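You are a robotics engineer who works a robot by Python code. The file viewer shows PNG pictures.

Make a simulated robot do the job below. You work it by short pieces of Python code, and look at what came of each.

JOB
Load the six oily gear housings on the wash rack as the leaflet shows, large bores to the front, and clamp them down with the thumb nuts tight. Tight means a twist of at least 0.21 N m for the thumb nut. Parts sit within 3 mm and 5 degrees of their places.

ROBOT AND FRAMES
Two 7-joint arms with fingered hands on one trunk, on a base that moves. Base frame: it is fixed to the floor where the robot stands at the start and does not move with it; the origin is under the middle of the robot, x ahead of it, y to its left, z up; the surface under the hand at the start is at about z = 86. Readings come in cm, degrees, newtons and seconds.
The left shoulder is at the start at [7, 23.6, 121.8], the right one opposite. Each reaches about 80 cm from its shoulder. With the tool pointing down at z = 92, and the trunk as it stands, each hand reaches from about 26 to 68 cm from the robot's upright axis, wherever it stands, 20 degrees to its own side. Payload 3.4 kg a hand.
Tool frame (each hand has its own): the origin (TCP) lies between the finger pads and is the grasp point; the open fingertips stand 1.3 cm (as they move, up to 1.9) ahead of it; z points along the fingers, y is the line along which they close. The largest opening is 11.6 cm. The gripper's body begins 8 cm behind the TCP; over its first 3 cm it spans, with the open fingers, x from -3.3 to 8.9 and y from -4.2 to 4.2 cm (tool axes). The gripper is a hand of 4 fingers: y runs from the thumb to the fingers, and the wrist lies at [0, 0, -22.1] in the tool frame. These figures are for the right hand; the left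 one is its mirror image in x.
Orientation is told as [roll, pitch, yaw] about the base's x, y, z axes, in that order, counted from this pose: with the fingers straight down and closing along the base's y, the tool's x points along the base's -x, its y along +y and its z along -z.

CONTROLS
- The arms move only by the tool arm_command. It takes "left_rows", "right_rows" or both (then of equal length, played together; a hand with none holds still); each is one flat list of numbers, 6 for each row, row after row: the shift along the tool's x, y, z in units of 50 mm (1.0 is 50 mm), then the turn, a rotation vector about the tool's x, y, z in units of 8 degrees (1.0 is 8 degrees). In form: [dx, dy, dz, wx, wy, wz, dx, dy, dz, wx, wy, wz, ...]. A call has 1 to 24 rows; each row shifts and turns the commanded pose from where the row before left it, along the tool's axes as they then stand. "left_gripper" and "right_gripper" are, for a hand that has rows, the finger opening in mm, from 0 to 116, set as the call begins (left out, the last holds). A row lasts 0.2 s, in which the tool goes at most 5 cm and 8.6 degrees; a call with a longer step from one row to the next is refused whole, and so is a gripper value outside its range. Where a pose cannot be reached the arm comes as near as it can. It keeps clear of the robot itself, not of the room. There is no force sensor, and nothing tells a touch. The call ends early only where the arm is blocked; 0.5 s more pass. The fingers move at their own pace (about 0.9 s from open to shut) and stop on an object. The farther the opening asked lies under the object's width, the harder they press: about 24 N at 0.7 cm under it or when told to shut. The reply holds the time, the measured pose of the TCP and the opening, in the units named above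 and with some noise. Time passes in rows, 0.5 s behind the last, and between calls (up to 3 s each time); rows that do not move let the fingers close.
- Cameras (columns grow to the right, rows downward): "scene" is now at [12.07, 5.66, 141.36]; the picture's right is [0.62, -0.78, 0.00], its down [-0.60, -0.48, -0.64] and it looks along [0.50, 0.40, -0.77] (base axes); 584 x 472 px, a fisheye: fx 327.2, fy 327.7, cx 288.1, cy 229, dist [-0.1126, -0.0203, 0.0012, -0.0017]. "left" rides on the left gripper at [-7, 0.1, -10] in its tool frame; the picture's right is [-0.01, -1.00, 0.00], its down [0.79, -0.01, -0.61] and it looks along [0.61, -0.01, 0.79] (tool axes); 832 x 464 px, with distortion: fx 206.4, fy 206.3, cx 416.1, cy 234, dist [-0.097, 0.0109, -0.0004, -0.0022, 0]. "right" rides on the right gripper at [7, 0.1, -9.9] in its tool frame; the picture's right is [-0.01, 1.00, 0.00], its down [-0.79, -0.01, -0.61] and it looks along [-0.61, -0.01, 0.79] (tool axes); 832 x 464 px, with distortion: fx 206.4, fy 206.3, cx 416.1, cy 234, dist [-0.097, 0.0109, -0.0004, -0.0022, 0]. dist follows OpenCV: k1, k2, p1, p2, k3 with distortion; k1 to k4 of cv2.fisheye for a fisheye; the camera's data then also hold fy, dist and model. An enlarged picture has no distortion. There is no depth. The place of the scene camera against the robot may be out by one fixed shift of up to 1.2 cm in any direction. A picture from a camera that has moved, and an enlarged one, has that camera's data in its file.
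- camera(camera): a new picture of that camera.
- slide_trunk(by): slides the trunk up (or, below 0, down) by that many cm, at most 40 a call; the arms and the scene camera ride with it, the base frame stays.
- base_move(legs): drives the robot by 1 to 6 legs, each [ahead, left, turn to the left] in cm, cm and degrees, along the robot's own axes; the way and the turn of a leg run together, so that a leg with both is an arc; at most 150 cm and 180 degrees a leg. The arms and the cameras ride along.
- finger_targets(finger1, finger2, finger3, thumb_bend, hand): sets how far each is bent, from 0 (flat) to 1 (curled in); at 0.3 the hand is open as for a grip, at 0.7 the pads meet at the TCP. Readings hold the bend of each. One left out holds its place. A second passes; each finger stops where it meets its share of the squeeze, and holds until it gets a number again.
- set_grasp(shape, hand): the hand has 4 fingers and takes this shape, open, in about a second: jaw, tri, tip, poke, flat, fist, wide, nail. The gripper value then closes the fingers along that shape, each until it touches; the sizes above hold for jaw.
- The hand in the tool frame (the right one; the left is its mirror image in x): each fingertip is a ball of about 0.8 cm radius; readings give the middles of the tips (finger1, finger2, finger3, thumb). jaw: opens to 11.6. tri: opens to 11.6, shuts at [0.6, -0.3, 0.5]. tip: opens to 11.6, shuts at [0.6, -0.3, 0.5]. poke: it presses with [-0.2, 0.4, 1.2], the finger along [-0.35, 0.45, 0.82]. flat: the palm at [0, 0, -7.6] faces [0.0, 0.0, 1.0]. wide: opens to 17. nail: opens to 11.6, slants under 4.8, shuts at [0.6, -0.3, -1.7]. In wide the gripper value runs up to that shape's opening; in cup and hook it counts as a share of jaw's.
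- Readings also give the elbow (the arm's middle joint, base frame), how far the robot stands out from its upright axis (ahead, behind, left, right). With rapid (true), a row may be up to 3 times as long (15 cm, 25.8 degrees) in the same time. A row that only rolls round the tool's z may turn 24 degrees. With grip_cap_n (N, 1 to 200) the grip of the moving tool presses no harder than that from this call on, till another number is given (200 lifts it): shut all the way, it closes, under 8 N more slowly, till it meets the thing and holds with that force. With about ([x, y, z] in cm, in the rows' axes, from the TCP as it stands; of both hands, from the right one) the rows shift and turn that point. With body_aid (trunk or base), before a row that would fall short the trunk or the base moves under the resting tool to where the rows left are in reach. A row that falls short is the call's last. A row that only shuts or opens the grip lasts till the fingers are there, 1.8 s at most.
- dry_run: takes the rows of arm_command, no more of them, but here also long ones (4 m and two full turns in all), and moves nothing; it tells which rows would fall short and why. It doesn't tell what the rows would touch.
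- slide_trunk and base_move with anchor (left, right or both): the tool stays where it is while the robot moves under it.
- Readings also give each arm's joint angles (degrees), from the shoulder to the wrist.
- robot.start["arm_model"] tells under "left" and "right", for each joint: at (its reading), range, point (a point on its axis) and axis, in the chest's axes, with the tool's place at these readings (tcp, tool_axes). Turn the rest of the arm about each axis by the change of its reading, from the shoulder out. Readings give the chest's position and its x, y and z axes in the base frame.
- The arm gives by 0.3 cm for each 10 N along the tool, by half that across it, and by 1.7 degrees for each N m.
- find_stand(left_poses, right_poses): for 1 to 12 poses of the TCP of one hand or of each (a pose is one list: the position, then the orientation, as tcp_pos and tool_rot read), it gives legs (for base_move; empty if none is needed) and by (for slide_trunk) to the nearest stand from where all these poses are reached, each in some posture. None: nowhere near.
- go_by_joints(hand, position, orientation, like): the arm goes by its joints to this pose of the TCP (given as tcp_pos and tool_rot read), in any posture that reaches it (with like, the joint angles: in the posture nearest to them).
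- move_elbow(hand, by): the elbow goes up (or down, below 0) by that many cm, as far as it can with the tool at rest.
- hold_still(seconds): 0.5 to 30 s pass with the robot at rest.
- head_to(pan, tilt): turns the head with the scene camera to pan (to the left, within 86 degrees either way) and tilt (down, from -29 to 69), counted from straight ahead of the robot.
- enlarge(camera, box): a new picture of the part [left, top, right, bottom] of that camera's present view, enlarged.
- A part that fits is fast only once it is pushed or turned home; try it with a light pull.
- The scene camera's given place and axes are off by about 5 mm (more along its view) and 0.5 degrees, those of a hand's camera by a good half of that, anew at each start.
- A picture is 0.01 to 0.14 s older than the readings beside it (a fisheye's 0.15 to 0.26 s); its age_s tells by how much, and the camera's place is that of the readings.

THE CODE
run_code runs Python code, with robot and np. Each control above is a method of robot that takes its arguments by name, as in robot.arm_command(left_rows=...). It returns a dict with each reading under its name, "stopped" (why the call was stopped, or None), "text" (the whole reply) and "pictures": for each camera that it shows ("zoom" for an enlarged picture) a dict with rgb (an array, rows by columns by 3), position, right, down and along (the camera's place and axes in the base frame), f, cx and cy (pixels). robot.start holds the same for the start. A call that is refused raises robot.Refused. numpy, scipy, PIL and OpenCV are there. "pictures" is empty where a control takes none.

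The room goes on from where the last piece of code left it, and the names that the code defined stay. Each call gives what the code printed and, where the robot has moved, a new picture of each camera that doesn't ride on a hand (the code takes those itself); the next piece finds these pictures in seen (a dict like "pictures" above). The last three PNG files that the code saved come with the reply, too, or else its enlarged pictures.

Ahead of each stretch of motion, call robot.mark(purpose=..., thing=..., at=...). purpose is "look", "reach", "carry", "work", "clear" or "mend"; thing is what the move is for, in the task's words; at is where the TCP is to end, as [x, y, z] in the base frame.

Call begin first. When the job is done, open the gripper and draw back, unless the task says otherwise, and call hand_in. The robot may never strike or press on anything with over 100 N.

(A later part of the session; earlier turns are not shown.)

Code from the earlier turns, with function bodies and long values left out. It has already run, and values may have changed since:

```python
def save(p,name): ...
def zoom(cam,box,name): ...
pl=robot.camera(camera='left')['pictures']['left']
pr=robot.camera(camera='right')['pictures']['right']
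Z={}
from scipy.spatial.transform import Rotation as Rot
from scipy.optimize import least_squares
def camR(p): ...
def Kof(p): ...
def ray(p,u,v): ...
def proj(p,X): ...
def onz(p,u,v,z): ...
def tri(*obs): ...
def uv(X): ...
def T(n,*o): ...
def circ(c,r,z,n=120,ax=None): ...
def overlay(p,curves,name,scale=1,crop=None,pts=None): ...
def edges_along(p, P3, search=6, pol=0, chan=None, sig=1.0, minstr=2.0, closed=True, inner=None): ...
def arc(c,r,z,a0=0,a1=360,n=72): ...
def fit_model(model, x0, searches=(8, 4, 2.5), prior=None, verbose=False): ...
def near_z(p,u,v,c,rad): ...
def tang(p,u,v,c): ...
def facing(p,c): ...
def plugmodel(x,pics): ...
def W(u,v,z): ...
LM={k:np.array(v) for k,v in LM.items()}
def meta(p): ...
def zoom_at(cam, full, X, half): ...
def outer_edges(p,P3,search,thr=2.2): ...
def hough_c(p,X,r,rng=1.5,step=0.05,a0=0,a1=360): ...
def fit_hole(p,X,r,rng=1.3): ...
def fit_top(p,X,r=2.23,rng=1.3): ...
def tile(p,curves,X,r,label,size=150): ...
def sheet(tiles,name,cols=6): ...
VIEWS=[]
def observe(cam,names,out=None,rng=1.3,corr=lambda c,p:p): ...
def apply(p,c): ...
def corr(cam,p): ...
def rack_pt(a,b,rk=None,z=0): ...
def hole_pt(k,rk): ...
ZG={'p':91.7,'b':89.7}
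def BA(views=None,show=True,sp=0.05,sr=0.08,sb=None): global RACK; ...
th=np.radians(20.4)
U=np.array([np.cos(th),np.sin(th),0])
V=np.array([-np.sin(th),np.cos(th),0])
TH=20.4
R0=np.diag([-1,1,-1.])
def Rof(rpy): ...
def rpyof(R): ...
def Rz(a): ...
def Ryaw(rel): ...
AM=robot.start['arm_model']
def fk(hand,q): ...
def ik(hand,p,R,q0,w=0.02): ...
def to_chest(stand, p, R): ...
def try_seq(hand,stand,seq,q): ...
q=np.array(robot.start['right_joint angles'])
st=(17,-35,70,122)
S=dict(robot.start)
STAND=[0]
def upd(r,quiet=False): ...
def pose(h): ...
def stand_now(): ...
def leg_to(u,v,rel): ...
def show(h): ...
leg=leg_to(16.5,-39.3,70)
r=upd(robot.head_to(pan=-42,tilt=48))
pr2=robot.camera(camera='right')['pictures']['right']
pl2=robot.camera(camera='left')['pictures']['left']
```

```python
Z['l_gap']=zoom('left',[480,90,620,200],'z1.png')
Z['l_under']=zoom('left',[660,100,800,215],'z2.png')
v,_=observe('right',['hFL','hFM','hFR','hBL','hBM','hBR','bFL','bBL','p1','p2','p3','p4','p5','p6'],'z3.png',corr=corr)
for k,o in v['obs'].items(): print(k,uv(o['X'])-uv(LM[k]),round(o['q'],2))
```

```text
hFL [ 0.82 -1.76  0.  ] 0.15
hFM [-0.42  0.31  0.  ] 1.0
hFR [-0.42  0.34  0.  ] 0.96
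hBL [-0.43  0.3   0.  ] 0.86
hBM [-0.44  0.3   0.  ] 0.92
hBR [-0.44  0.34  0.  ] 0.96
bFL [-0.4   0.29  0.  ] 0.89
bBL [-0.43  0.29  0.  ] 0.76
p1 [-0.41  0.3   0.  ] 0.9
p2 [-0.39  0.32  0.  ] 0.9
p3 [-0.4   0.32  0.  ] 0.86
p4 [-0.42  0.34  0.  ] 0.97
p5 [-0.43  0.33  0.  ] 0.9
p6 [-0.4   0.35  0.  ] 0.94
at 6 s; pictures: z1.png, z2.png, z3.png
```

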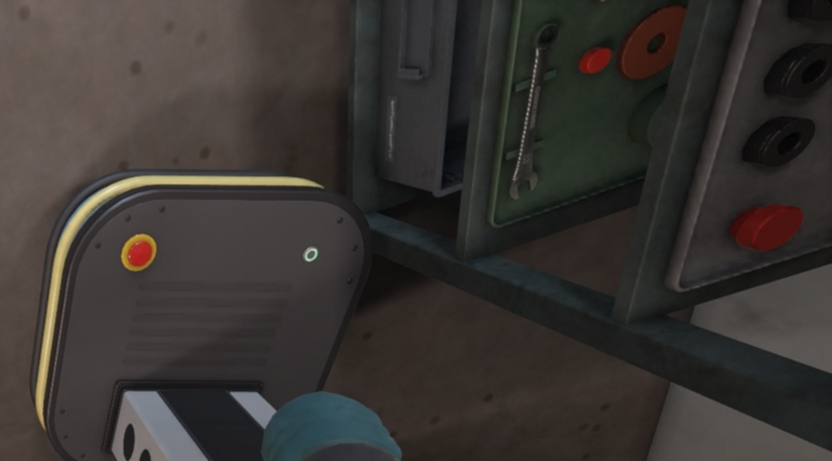

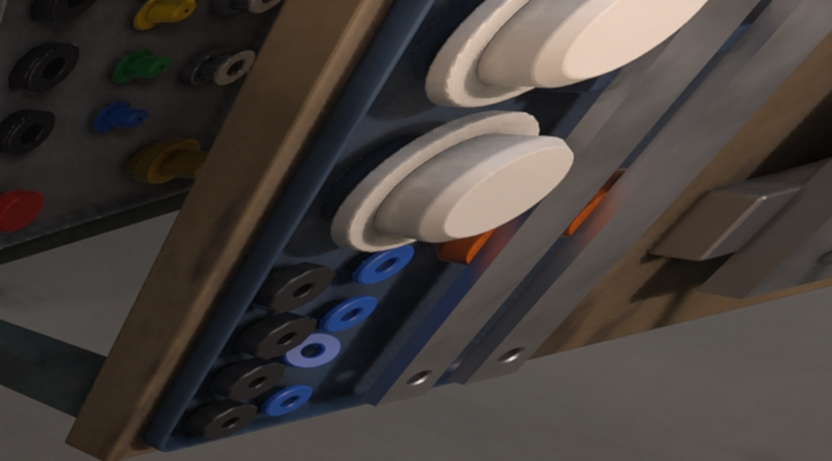

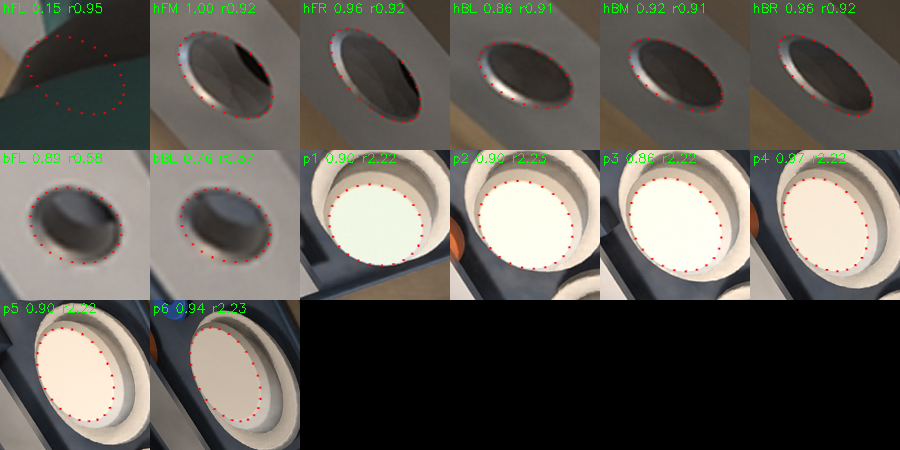

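```python
del v['obs']['hFL']; v['stand']=1; STAND[0]=1
g=corr('left',Z['l_gap']); s=corr('scene',Z['s_low2'])
T('shelf1',(g,637,318),(s,361,233));T('shelf2',(g,468,257),(s,295,279));T('shelf3',(g,365,213),(s,247,309))
T('table corner',(corr('left',Z['l_under']),112,460),(corr('scene',Z['nuts']),501,487))
for q in [(371,250),(365,215),(345,195),(350,310)]: print(q,uv(onz(g,*q,26)))
BA(show=2)
Z['r_gap']=zoom('right',[320,0,440,90],'z1.png')
```

```text
shelf1 [ 58.39 -15.71  57.63] uv [ 49.25 -35.07  57.63] [0.4, 0.4]
shelf2 [ 59.16 -16.19  30.33] uv [ 49.8  -35.8   30.33] [0.58, 0.58]
shelf3 [ 58.6  -15.49   5.03] uv [ 49.53 -34.95   5.03] [0.84, 0.84]
table corner [ 55.37 -20.38  85.84] uv [ 44.79 -38.4   85.84] [0.35, 0.35]
(371, 250) [ 40.04 -31.62  26.  ]
(365, 215) [ 39.09 -26.62  26.  ]
(345, 195) [ 36.51 -23.12  26.  ]
(350, 310) [ 37.51 -39.31  26.  ]
left [-0.01 -0.19  0.06  0.06 -0.1  -0.03] +- [0.24 0.2  0.21 0.25 0.22 0.21]
right [-0.04 -0.24 -0.46  0.08 -0.07 -0.1 ] +- [0.07 0.16 0.19 0.09 0.13 0.16]
scene [ 0.03  0.6  -0.77  0.17 -0.19 -0.07] +- [0.31 0.33 0.33 0.35 0.36 0.36]
rack [79.28 25.7  89.93 20.36 18.38 19.37] +- [0.35 0.23 0.41 0.2  0.12 0.13] {'p': 91.67, 'b': 89.72}
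left [ 0.    0.   -0.01  0.01 -0.   -0.  ] mm {'p1': 0.02, 'p2': 0.1, 'p3': 0.05, 'p4': 0.07, 'bFL': 0.05}
right [ 0.01 -0.01  0.01 -0.01 -0.    0.01] mm {'hFM': 0.09, 'hFR': 0.08, 'hBL': 0.05, 'hBM': 0.12, 'hBR': 0.1, 'bFL': 0.1, 'bBL': 0.09, 'p1': 0.07, 'p2': 0.11, 'p3': 0.04, 'p4': 0.13, 'p5': 0.15, 'p6': 0.07}
at 6 s; pictures: z1.png
```

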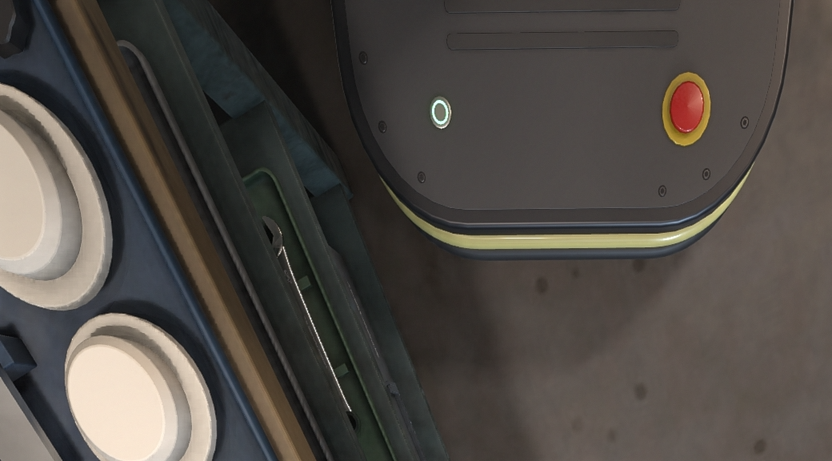

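```python
from scipy.spatial.transform import Slerp
CMD={}
def sync(h,g=1.0):
    p,R=pose(h)
    if h not in CMD or g>=1: CMD[h]=(p,R); return
    p0,R0_=CMD[h]; CMD[h]=(p0+g*(p-p0),R0_@Rot.from_rotvec(g*Rot.from_matrix(R0_.T@R).as_rotvec()).as_matrix())
sync('left');sync('right')
def plan(start,wps,v=4.5,w=7.8,acc=1.6,vend=None,blend=4.0):
    # wps: list of (p,R|None[,vmax]) ; returns list of poses, corners rounded, speed eased
    P=[np.array(start[0],float)];Rs=[start[1]];VM=[]
    for wp in wps:
        P.append(np.array(wp[0],float)); Rs.append(Rs[-1] if wp[1] is None else wp[1]); VM.append(wp[2] if len(wp)>2 else v)
    n=len(P)-1; rv=[Rot.from_matrix(Rs[i].T@Rs[i+1]).as_rotvec() for i in range(n)]
    L=[max(np.linalg.norm(P[i+1]-P[i]),np.degrees(np.linalg.norm(rv[i]))*VM[i]/w,1e-4) for i in range(n)]
    cs=np.r_[0,np.cumsum(L)]; bl=[0]+[min(blend,0.45*L[i-1],0.45*L[i]) for i in range(1,n)]+[0]
    def at(s):
        i=min(np.searchsorted(cs,s,'right')-1,n-1); t=(s-cs[i])/L[i]; p=P[i]+t*(P[i+1]-P[i])
        for j in (i,i+1):
            if 0<j<n and abs(s-cs[j])<bl[j]:
                a=P[j]+(P[j-1]-P[j])*bl[j]/L[j-1]; b=P[j]+(P[j+1]-P[j])*bl[j]/L[j]; k=(s-cs[j]+bl[j])/(2*bl[j]); p=(1-k)**2*a+2*k*(1-k)*P[j]+k*k*b
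        return p,Rs[i]@Rot.from_rotvec(rv[i]*t).as_matrix(),VM[i]
    ss=np.linspace(0,cs[-1],600); ds=ss[1]; vm=np.array([at(s)[2] for s in ss])
    vm[0]=min(vm[0],acc*0.4); vm[-1]=min(vm[-1],acc*0.3 if vend is None else vend)
    for i in range(1,600): vm[i]=min(vm[i],np.sqrt(vm[i-1]**2+2*acc*ds))
    for i in range(598,-1,-1): vm[i]=min(vm[i],np.sqrt(vm[i+1]**2+2*acc*ds))
    tt=np.r_[0,np.cumsum(2*ds/(vm[1:]+vm[:-1]))]; N=max(1,int(np.ceil(tt[-1])))
    return [at(s)[:2] for s in np.interp(np.arange(1,N+1)*tt[-1]/N,tt,ss)]
def rows_of(start,poses):
    p,R=start; out=[]
    for p2,R2 in poses:
        out.append(np.r_[R.T@(p2-p)/5,np.degrees(Rot.from_matrix(R.T@R2).as_rotvec())/8]); p,R=p2,R2
    return out
def flat(rows): return [round(float(x),5) for r_ in rows for x in r_]
def dry(h,wps,start=None,**k):
    st=CMD[h]; poses=[(np.array(w_[0],float),w_[1]) for w_ in wps]; last=st[1]; pp=[]
    for p,R in poses: last=last if R is None else R; pp.append((p,last))
    r=robot.dry_run(**{h+'_rows':flat(rows_of(st,pp))}); print('dry:',r['text'][:700]); return r
def go(h,wps,grip=None,cap=None,free=True,hold=0,quiet=False,**k):
    poses=plan(CMD[h],wps,**k); poses+= [poses[-1]]*hold
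    for i in range(0,len(poses),24):
        ch=poses[i:i+24]; a={h+'_rows':flat(rows_of(CMD[h],ch))}
        if grip is not None and i==0: a[h+'_gripper']=grip
        if cap is not None and i==0: a['grip_cap_n']=cap
        r=upd(robot.arm_command(**a)); CMD[h]=ch[-1]
        extra=[l for l in r['text'].split('\n') if not l.startswith(('time','left_','right_','trunk travel','robot x','stands out','chest ','head pan'))]
        if extra: print('NOTE',extra)
        if r.get('stopped') or any('short' in l for l in extra): sync(h); show(h); raise RuntimeError('fell short / stopped')
    p,R=pose(h); dp=p-CMD[h][0]; dr=np.degrees(Rot.from_matrix(R@CMD[h][1].T).as_rotvec())
    if not quiet: print(len(poses),'rows; meas-cmd uvz',uv(dp),'rot',uv(dr)); show(h)
    return r
def grip(h,g,cap=None,n=1):
    a={h+'_rows':[0.]*6*n,h+'_gripper':g}
    if cap is not None: a['grip_cap_n']=cap
    r=upd(robot.arm_command(**a)); print('gap',S[h+'_finger_gap'],'tips',S[h+'_fingertips']); return r
def up(z): return np.array([0,0,z])
def mark(purpose,thing,at): robot.mark(purpose=purpose,thing=thing,at=[round(float(k),1) for k in at])
dry('right',[(LM['p6']+up(12),Ryaw(40)),(LM['p6']+up(-0.8),None),(LM['p6']+up(6),None),(LM['hFR']+up(7),Ryaw(0)),(LM['hFR']+up(2),None),(LM['hFR']+up(7),None),(LM['p5']+up(6),Ryaw(40)),(LM['hFM']+up(3),Ryaw(0)),(LM['p4']+up(6),Ryaw(40)),(LM['hBR']+up(7),Ryaw(0)),(LM['hBR']+up(2),None)])
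```

```text
dry: every row is in reach
right fingertips at the last pose, as now bent (base frame): [[90.8, 16.9, 91.2], [94.4, 18.2, 91.2], [99.0, 5.9, 91.2], [95.4, 4.5, 91.2]]
at 6 s; pictures: scene
```

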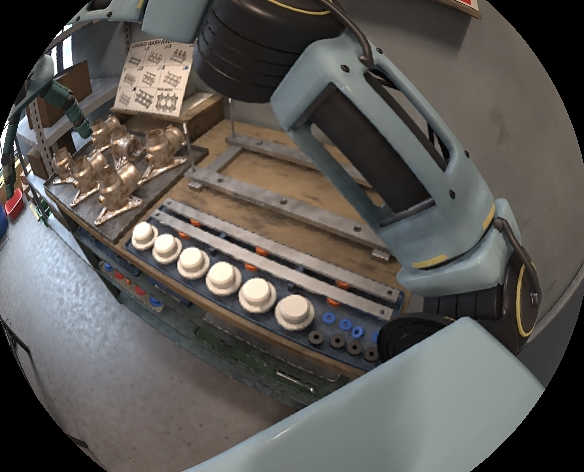

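```python
mark('reach','white locating plug',LM['p6']+up(-0.7))
go('right',[(LM['p6']+up(13),Ryaw(40)),(LM['p6']+up(4.0),None)],grip=58,blend=7)
print(S['right_fingertips'])
v,raw=observe('right',['hFL','hFM','hFR','hBL','hBM','hBR','bFR','bBR','p4','p5','p6'],'z3.png',corr=corr); v['stand']=1
save(raw,'z1.png')
for k,o in v['obs'].items(): print(k,uv(o['X'])-uv(LM[k]),round(o['q'],2))
```

```text
NOTE ["right joints allow a turn about the tool's z of: [160.0, -170.0]"]
13 rows; meas-cmd uvz [-0.1  -0.26 -0.03] rot [-0.21  0.09  0.  ]
right t 9.9 uvz [ 49.57 -18.86  95.64] rot rel [-0.1  0.2 40. ] gap 5.78 q [ 102   79 -112  143   83  -82    3] elbow [ 67.7 -42.9 122.5] stand [ 16.25 -38.94  69.2  121.8 ]
[[1.87, 3.72, 0.54], [-1.85, 3.73, 0.42], [-1.92, -3.69, 0.48], [1.91, -3.8, 0.43]]
hFL [-0.79 -0.78  0.  ] 0.19
hFM [-0.33 -0.26  0.  ] 0.97
hFR [-0.44  1.12  0.  ] 0.01
hBL [ 0.25 -1.48  0.  ] 0.01
hBM [2.48 0.13 0.  ] 0.21
hBR [-0.58  0.01  0.  ] 0.93
bFR [-0.1   0.13  0.  ] 0.93
bBR [-0.15  0.12  0.  ] 0.93
p4 [ 0.17 -1.2   0.  ] 0.19
p5 [-0.03 -0.23  0.  ] 0.36
p6 [-0.03 -0.1   0.  ] 0.62
at 10 s; pictures: scene, z3.png, z1.png
```

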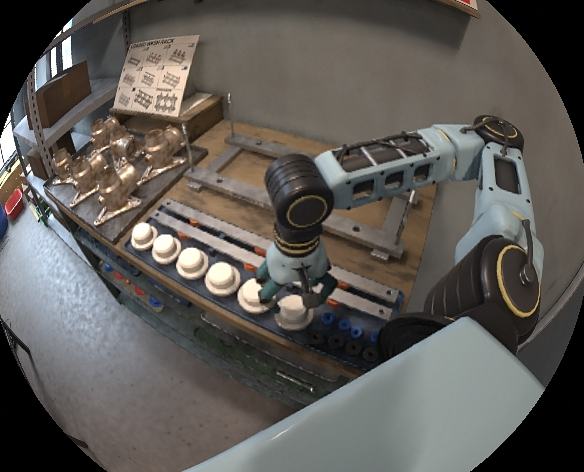

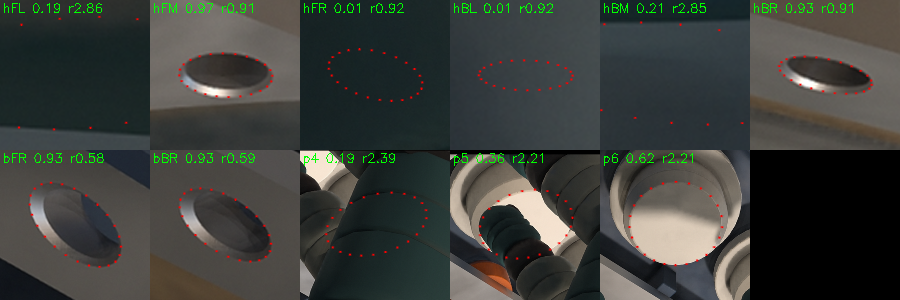

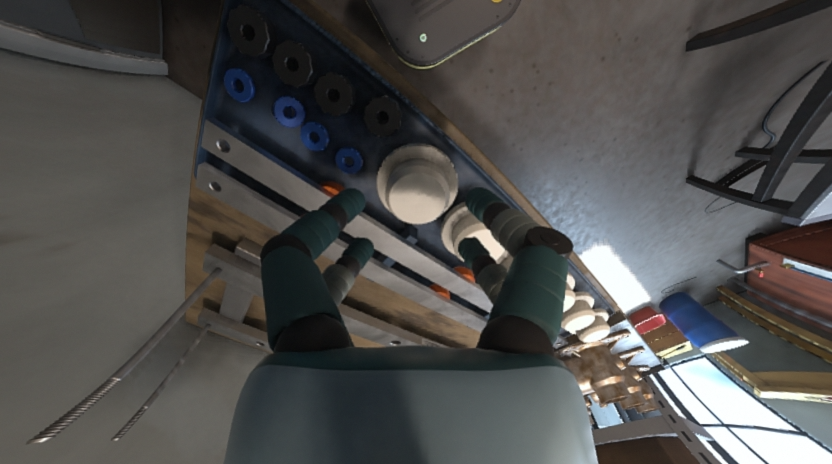

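```python
for k in ['hFL','hFR','hBL','hBM','p4','p5']: del v['obs'][k]
Z['c_w']=zoom('right',[210,0,410,185],'z1.png')
Z['c_w3']=zoom('right',[255,85,345,155],'z2.png')
p=corr('right',zoom('right',[360,135,475,235],'z3.png'))
def plug_circles(c,Rp=np.eye(3),dims=None):
    rt,rb,hc,hb,rf,tf=PD if dims is None else dims
    def cc(r,dz,a0=0,a1=360,n=72): return np.array(c[:3])+arc([0,0],r,dz,a0,a1,n)@Rp.T
    return cc,rt,rb,hc,hb,rf,tf
PD=np.array([2.22,2.57,0.6,2.3,3.54,0.6])
def pm(c,p,Rp=np.eye(3),dims=None):
    cc,rt,rb,hc,hb,rf,tf=plug_circles(c,Rp,dims); a=facing(p,c)
    return [(p,cc(rt,0,a-180,a+179),dict(minstr=0.8)),(p,cc(rb,-hc,a-50,a+50,24),dict(minstr=0.6)),(p,cc(rb,-hb,a-55,a+55,24),dict(minstr=0.8)),(p,cc(rf,-hb,a-30,a+30,16),dict(minstr=0.8)),(p,cc(rf,-hb,a+75,a+115,12),dict(minstr=2)),(p,cc(rf,-hb,a-115,a-75,12),dict(minstr=2)),(p,cc(rf,-hb-tf,a-45,a+45,24),dict(minstr=2))]
x,q=fit_model(lambda x:pm([x[0],x[1],LM['p6'][2]],p,dims=x[2:]),[*v['obs']['p6']['X'][:2],*PD],searches=(8,5,3));print(x,q,LM['p6'])
overlay(p,[m[1] for m in pm([x[0],x[1],LM['p6'][2]],p,dims=x[2:])],'z3.png')
```

```text
[53.07 -0.22  2.19  2.52  0.61  2.36  3.5   0.92] (0.45, 130, 180) [53.04 -0.12 91.67]
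at 10 s; pictures: z1.png, z2.png, z3.png
```

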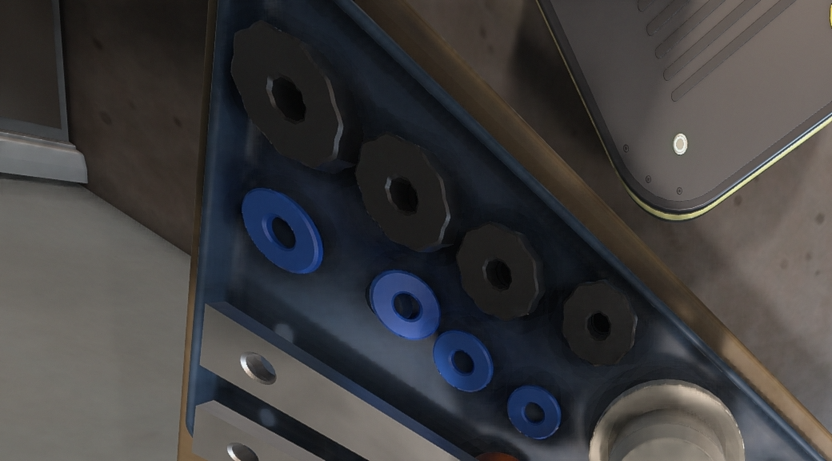

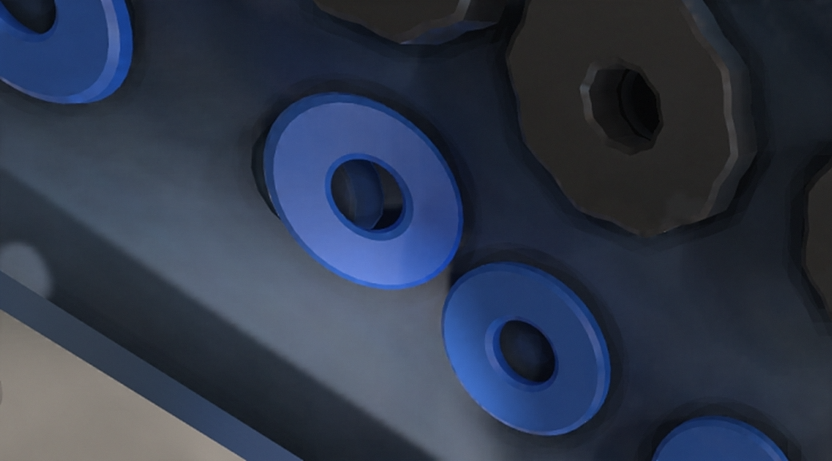

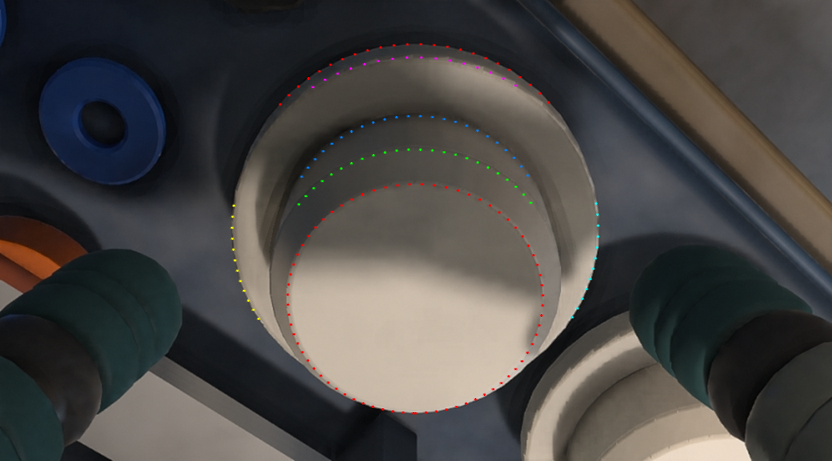

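```python
PD=np.array([2.22,2.55,0.62,2.39,3.55,0.92])
def fit_plug(p,X,searches=(10,6,3)):
    x,q=fit_model(lambda x:pm(x,p),X,searches=searches); return x,q
X,q=fit_plug(p,[x[0],x[1],91.6]);print(X,q)
def mkobs(p,X,r,q=1.0):
    c=(X-p['position'])@camR(p); return dict(xy=c[:2]/c[2],X=np.array(X),r=r,q=q,dist=np.linalg.norm(c))
v['obs']['p6']=mkobs(p,X,2.22)
for vv in VIEWS:
    for k,o in vv['obs'].items():
        if 'dist' not in o: o['dist']=np.linalg.norm(o['X']-(vv['meta']['position'] if vv in VIEWS[:3] else corr(vv['cam'],vv['meta'])['position'])) if False else None
BA(show=3)
for k in ['p6','hFR','hFM']: print(k,uv(LM[k]))
print(uv(X))
```

```text
[53.12 -0.13 91.46] (0.51, 127, 175)
left [-0.19 -0.17  0.08  0.04 -0.14 -0.14] +- [0.16 0.19 0.21 0.24 0.2  0.19]
right [-0.02 -0.23 -0.44  0.08 -0.04 -0.13] +- [0.06 0.15 0.19 0.07 0.11 0.12]
scene [-0.03  0.66 -0.81  0.16 -0.22 -0.1 ] +- [0.3  0.32 0.33 0.35 0.36 0.36]
rack [79.48 25.89 89.65 20.43 18.47 19.46] +- [0.15 0.13 0.25 0.16 0.04 0.06] {'p': 91.41, 'b': 89.43}
left [ 0.    0.01 -0.01  0.01 -0.    0.  ] mm {'p1': 0.01, 'p2': 0.11, 'p3': 0.05, 'p4': 0.06, 'bFL': 0.06}
right [-0.    0.01  0.    0.01  0.02  0.03] mm {'hFM': 0.09, 'hFR': 0.05, 'hBL': 0.08, 'hBM': 0.13, 'hBR': 0.09, 'bFL': 0.09, 'bBL': 0.08, 'p1': 0.06, 'p2': 0.12, 'p3': 0.05, 'p4': 0.1, 'p5': 0.15, 'p6': 0.07}
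right [ 0.   -0.02  0.02 -0.02 -0.01 -0.04] mm {'hFM': 0.05, 'hBR': 0.1, 'bFR': 0.05, 'bBR': 0.0, 'p6': 0.02}
p6 [ 49.77 -18.61  91.41]
hFR [ 73.79 -21.91  89.65]
hFM [73.78 -3.44 89.65]
[ 49.74 -18.64  91.46]
at 10 s; pictures: none, as the robot has not moved
```

```python
def sphere_sil(p,c,r,a0=0,a1=360,n=60,ref=None):
    o=np.array(p['position']); d=c-o; D=np.linalg.norm(d); d/=D
    e1=(np.array(p['down'])*-1 if ref is None else ref); e1=e1-d*(e1@d); e1/=np.linalg.norm(e1); e2=np.cross(d,e1)
    t=np.radians(np.linspace(a0,a1,n)); return c-d*r*r/D+r*np.sqrt(1-(r/D)**2)*(np.cos(t)[:,None]*e1+np.sin(t)[:,None]*e2)
def tips_world(h):
    p,R=pose(h); return p+np.array(S[h+'_fingertips'])@R.T
p=corr('right',zoom('right',[310,170,530,290],'z3.png'))
overlay(p,[sphere_sil(p,c,0.8) for c in tips_world('right')],'z3.png')
```

```text
at 10 s; pictures: z3.png
```

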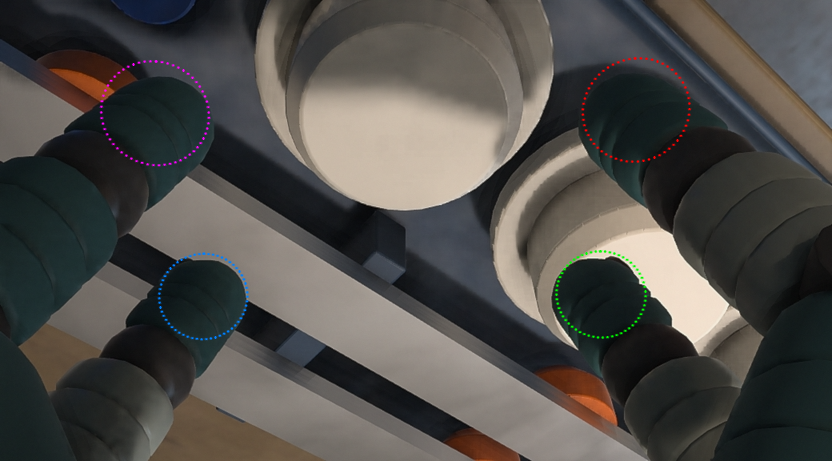

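```python
sync('right')
tgt=np.array([X[0],X[1],ZG['p']-0.9])
go('right',[(tgt,Ryaw(40))],v=2.0)
p=corr('right',zoom('right',[325,160,510,305],'z1.png'))
X1,q=fit_plug(p,X); print('before',uv(X1),q,'in tool',(X1-pose('right')[0])@pose('right')[1])
overlay(p,[m[1] for m in pm(X1,p)],'z1.png')
grip('right',0,cap=7)
p=corr('right',zoom('right',[325,160,510,305],'z2.png'))
X2,q=fit_plug(p,X); print('after',uv(X2),q,'in tool',(X2-pose('right')[0])@pose('right')[1])
overlay(p,[m[1] for m in pm(X2,p)],'z2.png'); show('right')
```

```text
NOTE ["right joints allow a turn about the tool's z of: [160.0, -180.0]"]
4 rows; meas-cmd uvz [ 0.08 -0.03 -0.24] rot [ 0.21 -0.09  0.  ]
right t 11.3 uvz [ 49.82 -18.67  90.27] rot rel [ 0.1 -0.2 40. ] gap 5.78 q [  96   76 -119  139   73  -74    5] elbow [ 68.1 -41.3 121.7] stand [ 16.26 -38.94  69.2  121.93]
before [ 49.67 -18.59  91.29] (0.36, 126, 172) in tool [ 0.07  0.15 -1.02]
gap 3.8 tips [[1.85, 2.74, 0.38], [-1.93, 2.4, 0.34], [-1.87, -2.38, 0.36], [1.87, -2.7, 0.46]]
after [ 49.79 -18.72  91.31] (0.49, 111, 168) in tool [ 0.07  0.02 -1.03]
right t 12.8 uvz [ 49.85 -18.69  90.28] rot rel [ 0.1 -0.2 40. ] gap 3.8 q [  96   76 -119  139   73  -74    5] elbow [ 68.  -41.6 121.6] stand [ 16.25 -38.94  69.2  121.93]
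at 13 s; pictures: scene, z1.png, z2.png
```

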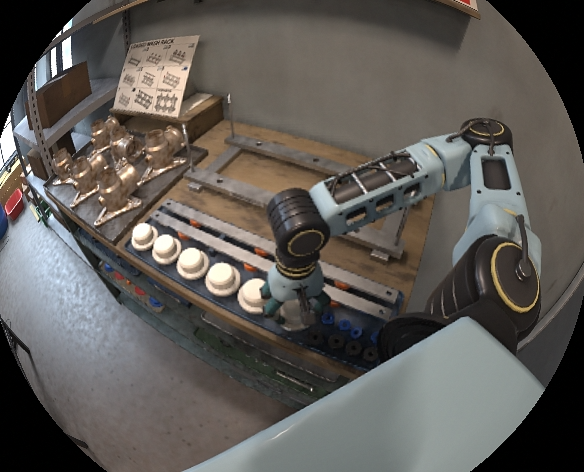

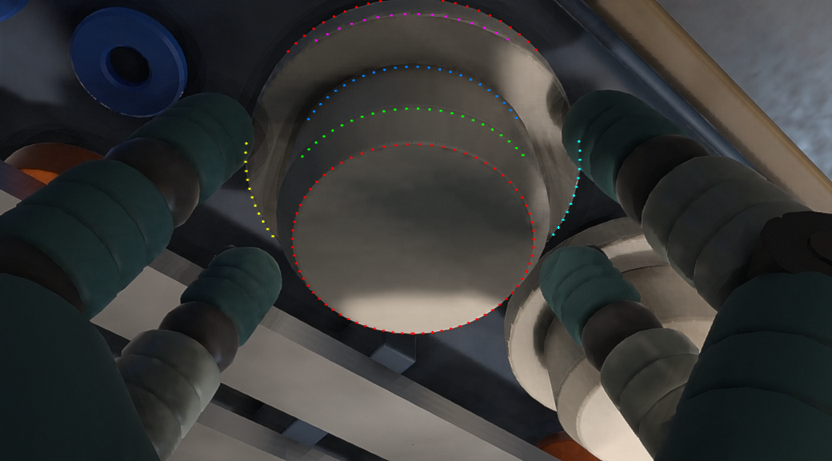

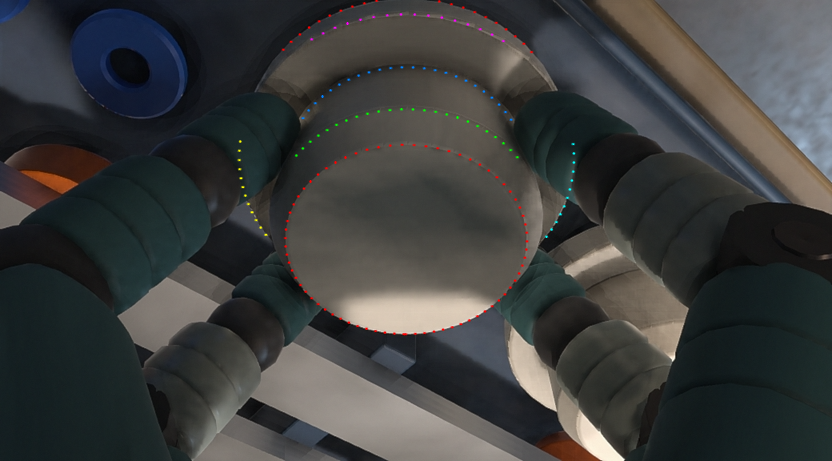

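```python
def fixcmd(h,dp=None,dr=None):
    p,R=CMD[h]
    if dp is not None: p=p+dp
    if dr is not None: R=Rot.from_rotvec(np.radians(dr)).as_matrix()@R
    CMD[h]=(p,R)
sync('right',0.9)
H=LM['hFR']; mark('carry','white locating plug',H+up(2.3))
go('right',[(CMD['right'][0]+up(6.5),None,2.5),(H+up(7.0)-2*U,Ryaw(0)),(H+up(6.0),None)],grip=0,cap=20,blend=3)
print(S['right_fingertips'])
v,raw=observe('right',['hFL','hFM','hBL','hBM','hBR','bFR','bBR'],'z3.png',corr=corr); v['stand']=1
save(raw,'z1.png')
for k,o in v['obs'].items(): print(k,uv(o['X'])-uv(LM[k]),round(o['q'],2))
p=corr('right',zoom('right',[320,150,515,305],'z2.png')); tp,tR=pose('right')
X2,q=fit_plug(p,tp+tR@[0.07,0.02,-1.03]); print('plug',uv(X2),q,'in tool',(X2-tp)@tR,'hole',uv(H))
overlay(p,[m[1] for m in pm(X2,p)],'z2.png')
```

```text
NOTE ["right joints allow a turn about the tool's z of: [180.0, -160.0]"]
11 rows; meas-cmd uvz [ 0.06 -0.12  0.16] rot [-0.2 -0.1 -0.2]
right t 16.5 uvz [ 73.85 -22.03  95.81] rot rel [-0.2 -0.1 -0.2] gap 3.72 q [ 102   98 -108  109   87  -85   -9] elbow [ 66.1 -51.1 120.8] stand [ 16.26 -38.94  69.2  121.66]
[[2.0, 2.65, 0.37], [-1.89, 2.18, 0.44], [-1.94, -2.32, 0.43], [1.92, -2.63, 0.34]]
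hFL [-0.03 -0.18  0.  ] 0.96
hFM [-0.05 -0.15  0.  ] 1.0
hBL [-0.07 -0.17  0.  ] 0.92
hBM [ 0.71 -1.74  0.  ] 0.15
hBR [-0.14 -0.08  0.  ] 0.92
plug [ 73.56 -22.02  96.86] (0.88, 91, 162) in tool [ 0.28  0.01 -1.05] hole [ 73.79 -21.91  89.65]
at 17 s; pictures: scene, z3.png, z1.png, z2.png
```

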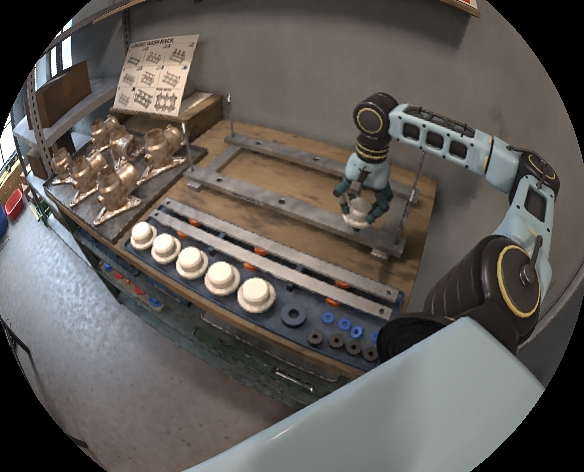

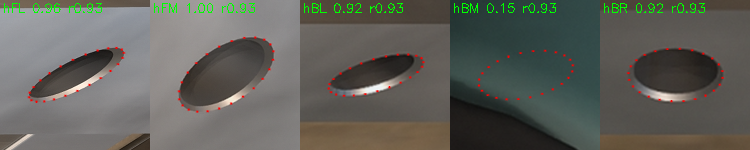

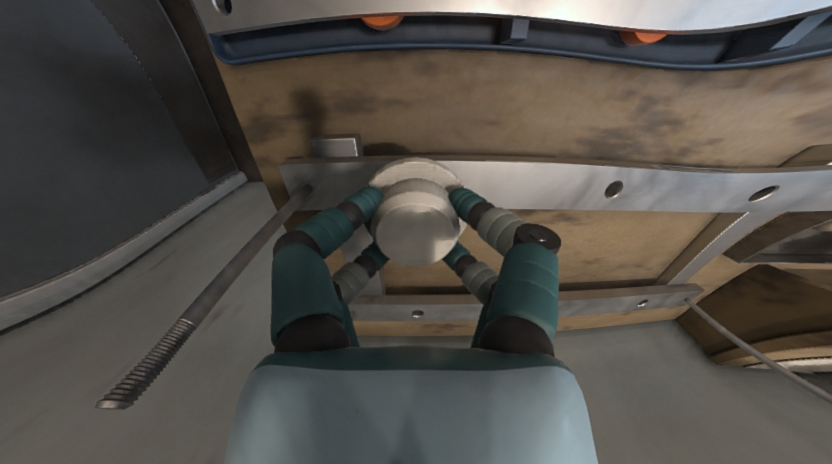

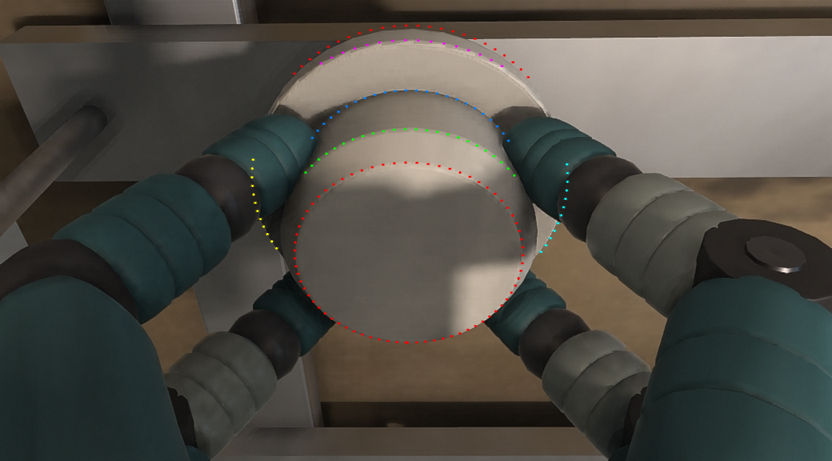

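```python
del v['obs']['hBM']
BA(show=1)
def vcorr(v,p):
    q=corr(v['cam'],p); d=v.get('d',np.zeros(6)); Rn=Rot.from_rotvec(np.radians(d[3:])).as_matrix()
    q['position']=q['position']+d[:3]; q['right'],q['down'],q['along']=(Rn@camR(q)).T; return q
praw=zoom('right',[335,150,500,280],'z2.png'); p=vcorr(v,praw)
def Rt(x): return Rot.from_rotvec(np.radians([x[0],x[1],0])).as_matrix()
def pm2(c,p,Rp=np.eye(3),dims=None):
    cc,rt,rb,hc,hb,rf,tf=plug_circles(c,Rp,dims); a=facing(p,c)
    return [(p,cc(rt,0,a-180,a+179),dict(minstr=0.6)),(p,cc(rb,-hc,a-45,a+45,24),dict(minstr=0.6)),(p,cc(rb,-hb,a-45,a+45,24),dict(minstr=0.8)),(p,cc(rf,-hb,a-45,a+45,24),dict(minstr=0.8)),(p,cc(rf,-hb-tf,a-30,a+30,24),dict(minstr=1))]
x,q=fit_model(lambda x:pm2(x[:3],p,Rt(x[3:5]),np.r_[PD[:5],x[5]]),[*X2,0,0,0.7],searches=(8,5,3));print(uv(x[:3]),uv([x[3],x[4],0]),x[5],q)
overlay(p,[m[1] for m in pm2(x[:3],p,Rt(x[3:5]),np.r_[PD[:5],x[5]])],'z2.png')
print('hole',uv(LM['hFR']))
vs,_=observe('scene',['hFL','hFM','hBL','hBM','bFL','bBL','bFR','bBR','p1','p2','p3','p4','p5'],'z3.png',corr=corr,rng=2.0); vs['stand']=1
zs=zoom('scene',[330,190,385,245],'z1.png')
```

```text
left [-0.19 -0.18  0.08  0.05 -0.17 -0.1 ] +- [0.16 0.19 0.2  0.24 0.19 0.18]
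right [-0.01 -0.23 -0.45  0.09 -0.09 -0.09] +- [0.06 0.15 0.19 0.06 0.08 0.1 ]
scene [-0.05  0.65 -0.82  0.15 -0.2  -0.07] +- [0.3  0.32 0.33 0.35 0.36 0.35]
rack [79.51 25.84 89.61 20.37 18.48 19.48] +- [0.11 0.09 0.24 0.12 0.03 0.04] {'p': 91.39, 'b': 89.41}
right [ 0.01  0.02  0.03 -0.01 -0.02  0.02] mm {'hFL': 0.01, 'hFM': 0.06, 'hBL': 0.09, 'hBR': 0.05}
[ 73.55 -21.98  96.91] [-0.77 -0.48  0.  ] 0.6807530302455533 (0.42, 119, 153)
hole [ 73.78 -21.97  89.61]
at 17 s; pictures: z2.png, z3.png, z1.png
```

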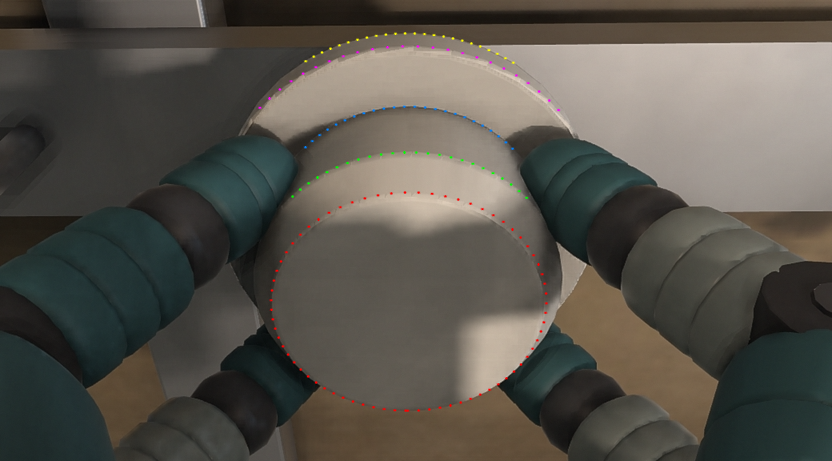

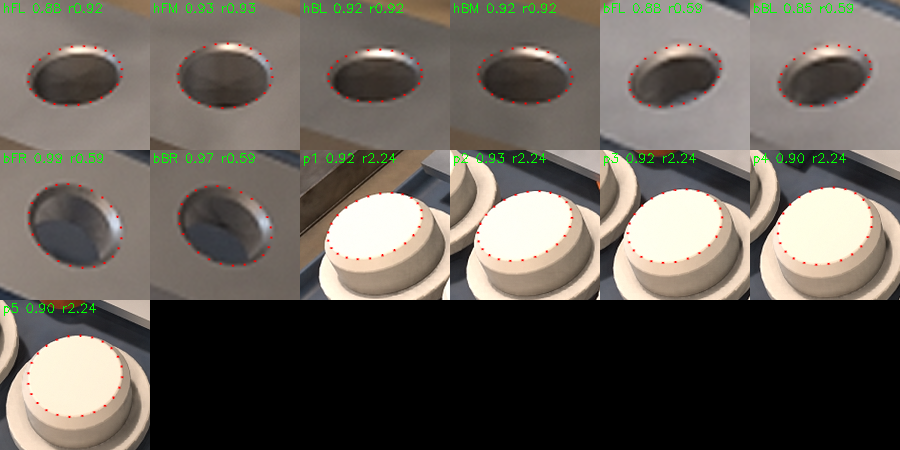

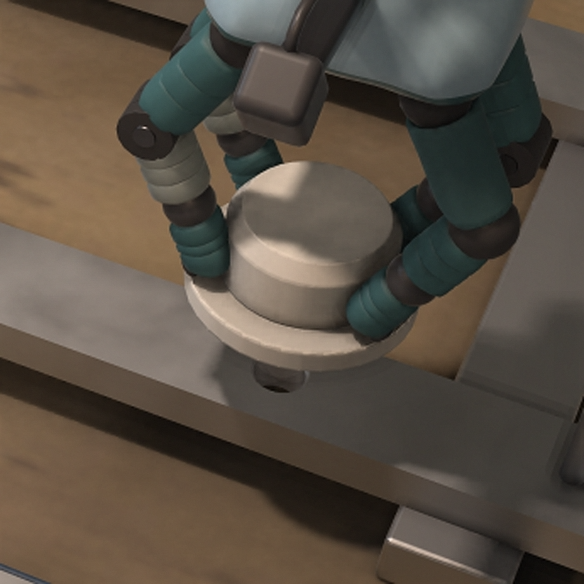

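```python
PD[5]=0.69
d=0.2*U+0.05*V; p0=CMD['right'][0]
go('right',[(p0+d+up(-1.5),None,1.2),(p0+d+up(-4.22-0.35),None,0.7)],blend=0.5,hold=1)
print(S['right_fingertips'])
p=corr('right',zoom('right',[335,150,500,280],'z2.png')); tp,tR=pose('right')
x,q=fit_model(lambda x:pm2(x[:3],p,Rt(x[3:5])),[*(tp+tR@[0.28,0.01,-1.05]),0,0],searches=(10,5,3));print(uv(x[:3]),uv([x[3],x[4],0]),q,'in tool',(x[:3]-tp)@tR)
overlay(p,[m[1] for m in pm2(x[:3],p,Rt(x[3:5]))],'z2.png')
zs=zoom('scene',[330,195,385,250],'z1.png')
```

```text
NOTE ["right joints allow a turn about the tool's z of: [180.0, -160.0]"]
7 rows; meas-cmd uvz [0.07 0.06 0.59] rot [ 0.1 -0.3 -0.1]
right t 18.6 uvz [ 74.06 -21.8   91.67] rot rel [ 0.1 -0.3 -0.1] gap 3.7 q [  98   96 -111  107   85  -77   -9] elbow [ 66.2 -51.1 120.6] stand [ 16.24 -38.94  69.2  121.59]
[[2.0, 2.65, 0.37], [-1.89, 2.18, 0.44], [-1.94, -2.32, 0.43], [1.92, -2.63, 0.34]]
[ 73.73 -21.88  92.9 ] [-0.6  -0.45  0.  ] (0.34, 120, 150) in tool [ 0.32 -0.08 -1.23]
at 19 s; pictures: scene, z2.png, z1.png
```

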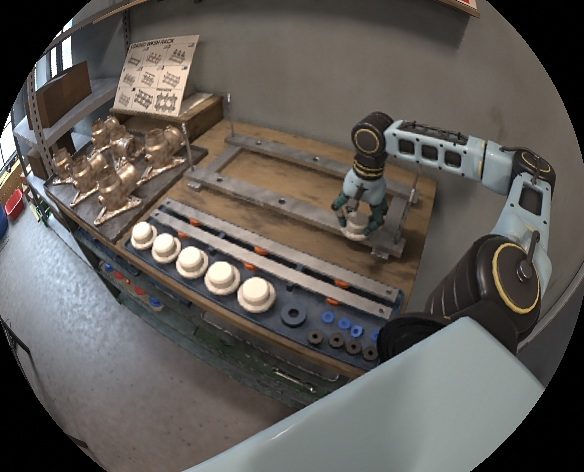

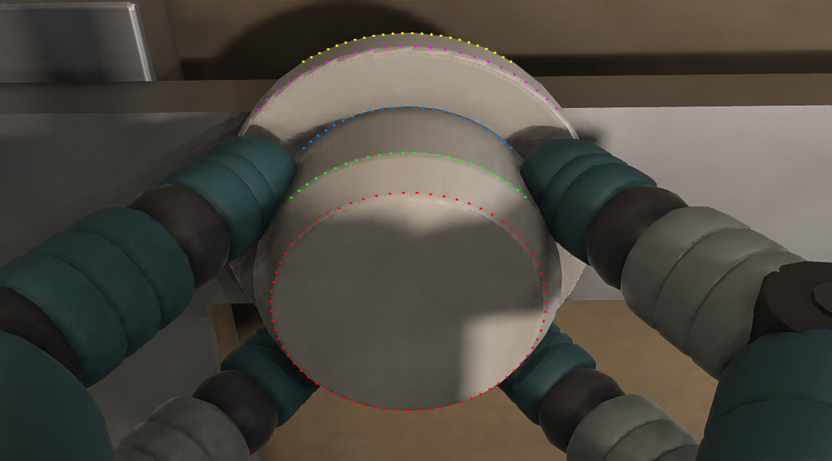

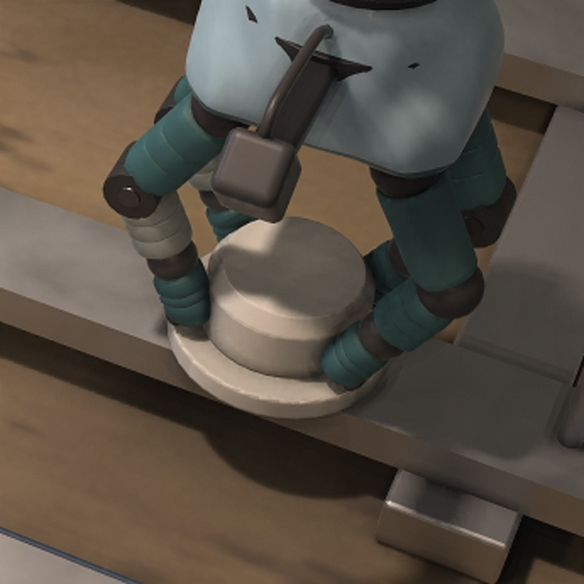

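```python
MOUNT={}
for h,p_ in (('left',pl),('right',pr)):
    tp=np.array(robot.start[h+'_tcp_pos']);tR=Rof(robot.start[h+'_tool_rot']); q_=apply(p_,np.zeros(6))
    MOUNT[h]=((q_['position']-tp)@tR,tR.T@camR(q_)); print(h,MOUNT[h])
def tool_of(h,raw):
    q_=apply(raw,np.zeros(6)); R=camR(q_)@MOUNT[h][1].T; return q_['position']-R@MOUNT[h][0],R
def rail_probe(h='right',names=('hFM','hBR','hFL','hBL')):
    v,raw=observe(h,list(names),None,corr=corr)
    return v,raw
v1_,raw=rail_probe(); VIEWS.pop()
print('tool z',tool_of('right',raw)[0][2],{k:(uv(o['X'])-uv(LM[k]))[:2] for k,o in v1_['obs'].items()})
mark('work','white locating plug',CMD['right'][0]+up(0.75))
go('right',[(CMD['right'][0]+up(0.75),None)],v=0.5,hold=1)
praw=zoom('right',[335,150,500,280],'z2.png');p=corr('right',praw); tp,tR=tool_of('right',praw)
x,q=fit_model(lambda x:pm2(x[:3],p,Rt(x[3:5])),[*(tp+tR@[0.28,0.01,-1.05]),0,0],searches=(10,5,3));print(uv(x[:3]),uv([x[3],x[4],0]),q,'in tool',(x[:3]-tp)@tR,'tool z',tp[2])
v2_,raw=rail_probe(); VIEWS.pop()
print({k:(uv(o['X'])-uv(LM[k]))[:2] for k,o in v2_['obs'].items()})
print({k:(v1_['obs'][k]['xy'],o['xy']) for k,o in v2_['obs'].items()})
zs=zoom('scene',[330,195,385,250],'z1.png')
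```

```text
left (array([-6.9 ,  0.04, -9.99]), array([[-0.01,  0.79,  0.61],
       [-1.  , -0.01, -0.01],
       [ 0.  , -0.61,  0.79]]))
right (array([  6.93,   0.23, -10.02]), array([[-0.01, -0.79, -0.61],
       [ 1.  , -0.01, -0.01],
       [ 0.  , -0.61,  0.79]]))
tool z 91.66402408984248 {'hFM': array([0.06, 0.04]), 'hBR': array([0.02, 0.03]), 'hBL': array([0.08, 0.04])}
NOTE ["right joints allow a turn about the tool's z of: [180.0, -160.0]"]
3 rows; meas-cmd uvz [-0.07 -0.06  0.09] rot [-0.3  0.  -0.2]
right t 19.9 uvz [ 73.92 -21.92  91.92] rot rel [-0.3 -0.  -0.2] gap 3.73 q [  98   96 -110  107   86  -78   -9] elbow [ 66.2 -51.1 120.6] stand [ 16.25 -38.94  69.2  121.64]
[ 73.75 -21.99  93.12] [-0.82 -0.02  0.  ] (0.38, 125, 157) in tool [ 0.2   0.13 -1.23] tool z 91.89086107803429
{'hFM': array([ 0.01, -0.04]), 'hBR': array([ 0.05, -0.05]), 'hBL': array([0.07, 0.07])}
{'hFM': (array([ 1.31, -0.13]), array([ 1.31, -0.14])), 'hBR': (array([0.01, 0.53]), array([0.01, 0.52])), 'hBL': (array([1.44, 0.52]), array([1.45, 0.53]))}
at 20 s; pictures: scene, z2.png, z1.png
```

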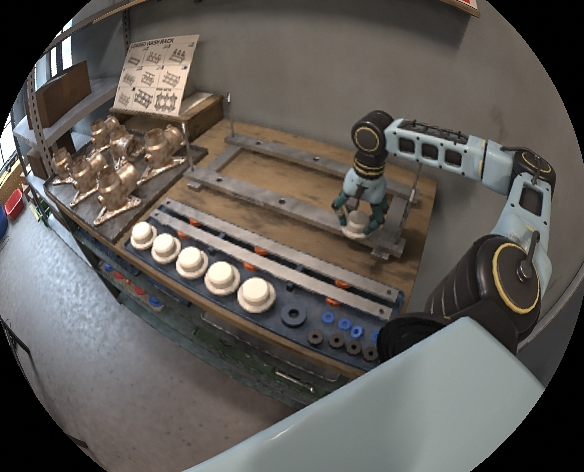

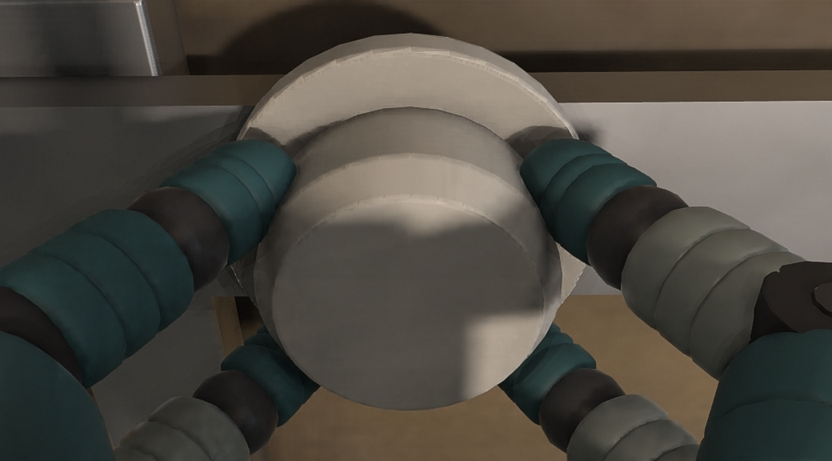

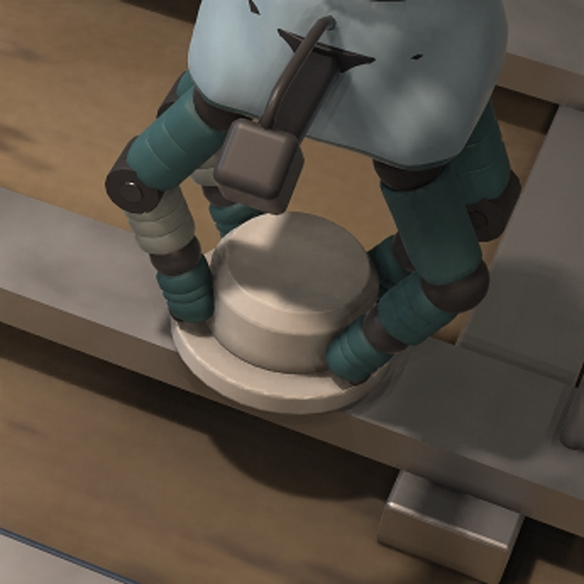

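```python
vs2,_=observe('scene',['hFL','hFM','hBL','hBM','bFL','bBL','bFR','bBR','p1','p2','p3','p4','p5'],None,corr=corr,rng=2.0); vs2['stand']=1
VIEWS.remove(vs) if False else None
BA(show=1)
zr=zoom('scene',[335,200,380,245],'z1.png'); p=vcorr(vs2,zr); H=LM['hFR']; a=facing(p,H)
for n,r_,z0,a0,a1 in [('top',2.22,93.1,-100,100),('chamfer',2.55,92.45,-45,45),('boss base',2.55,90.7,-35,35),('flange top',3.55,90.7,-50,50),('flange bottom',3.55,90.0,-50,50)]:
    x,q=fit_model(lambda x:[(p,arc(H,r_,x[0],a+a0,a+a1,40),dict(minstr=0.7,inner=H+up(3)))],[z0],searches=(6,3)); print(n,x-H[2],q)
overlay(p,[circ(H,2.22,93.1),circ(H,2.55,90.7),circ(H,3.55,90.7),circ(H,3.55,90.0)],'z1.png')
zr=zoom('scene',[235,272,320,335],'z2.png')
```

```text
left [-0.2  -0.18  0.08  0.05 -0.17 -0.1 ] +- [0.15 0.19 0.2  0.24 0.19 0.17]
right [-0.01 -0.22 -0.45  0.1  -0.08 -0.1 ] +- [0.06 0.14 0.19 0.06 0.08 0.1 ]
scene [-0.14  0.68 -0.93  0.21 -0.28 -0.11] +- [0.19 0.23 0.24 0.25 0.26 0.25]
rack [79.5  25.84 89.61 20.38 18.48 19.48] +- [0.11 0.09 0.24 0.12 0.03 0.04] {'p': 91.39, 'b': 89.42}
scene [-0.07 -0.    0.03  0.05 -0.02  0.08] mm {'hFL': 0.07, 'hFM': 0.04, 'hBL': 0.04, 'hBM': 0.03, 'bFL': 0.02, 'bBL': 0.19, 'bFR': 0.02, 'bBR': 0.03, 'p1': 0.11, 'p2': 0.06, 'p3': 0.06, 'p4': 0.14, 'p5': 0.09}
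top [3.53] (0.86, 24, 35)
chamfer [2.83] (0.63, 24, 39)
boss base [0.99] (0.31, 31, 36)
flange top [0.99] (0.84, 22, 40)
flange bottom [0.27] (0.18, 40, 40)
at 20 s; pictures: z1.png, z2.png
```

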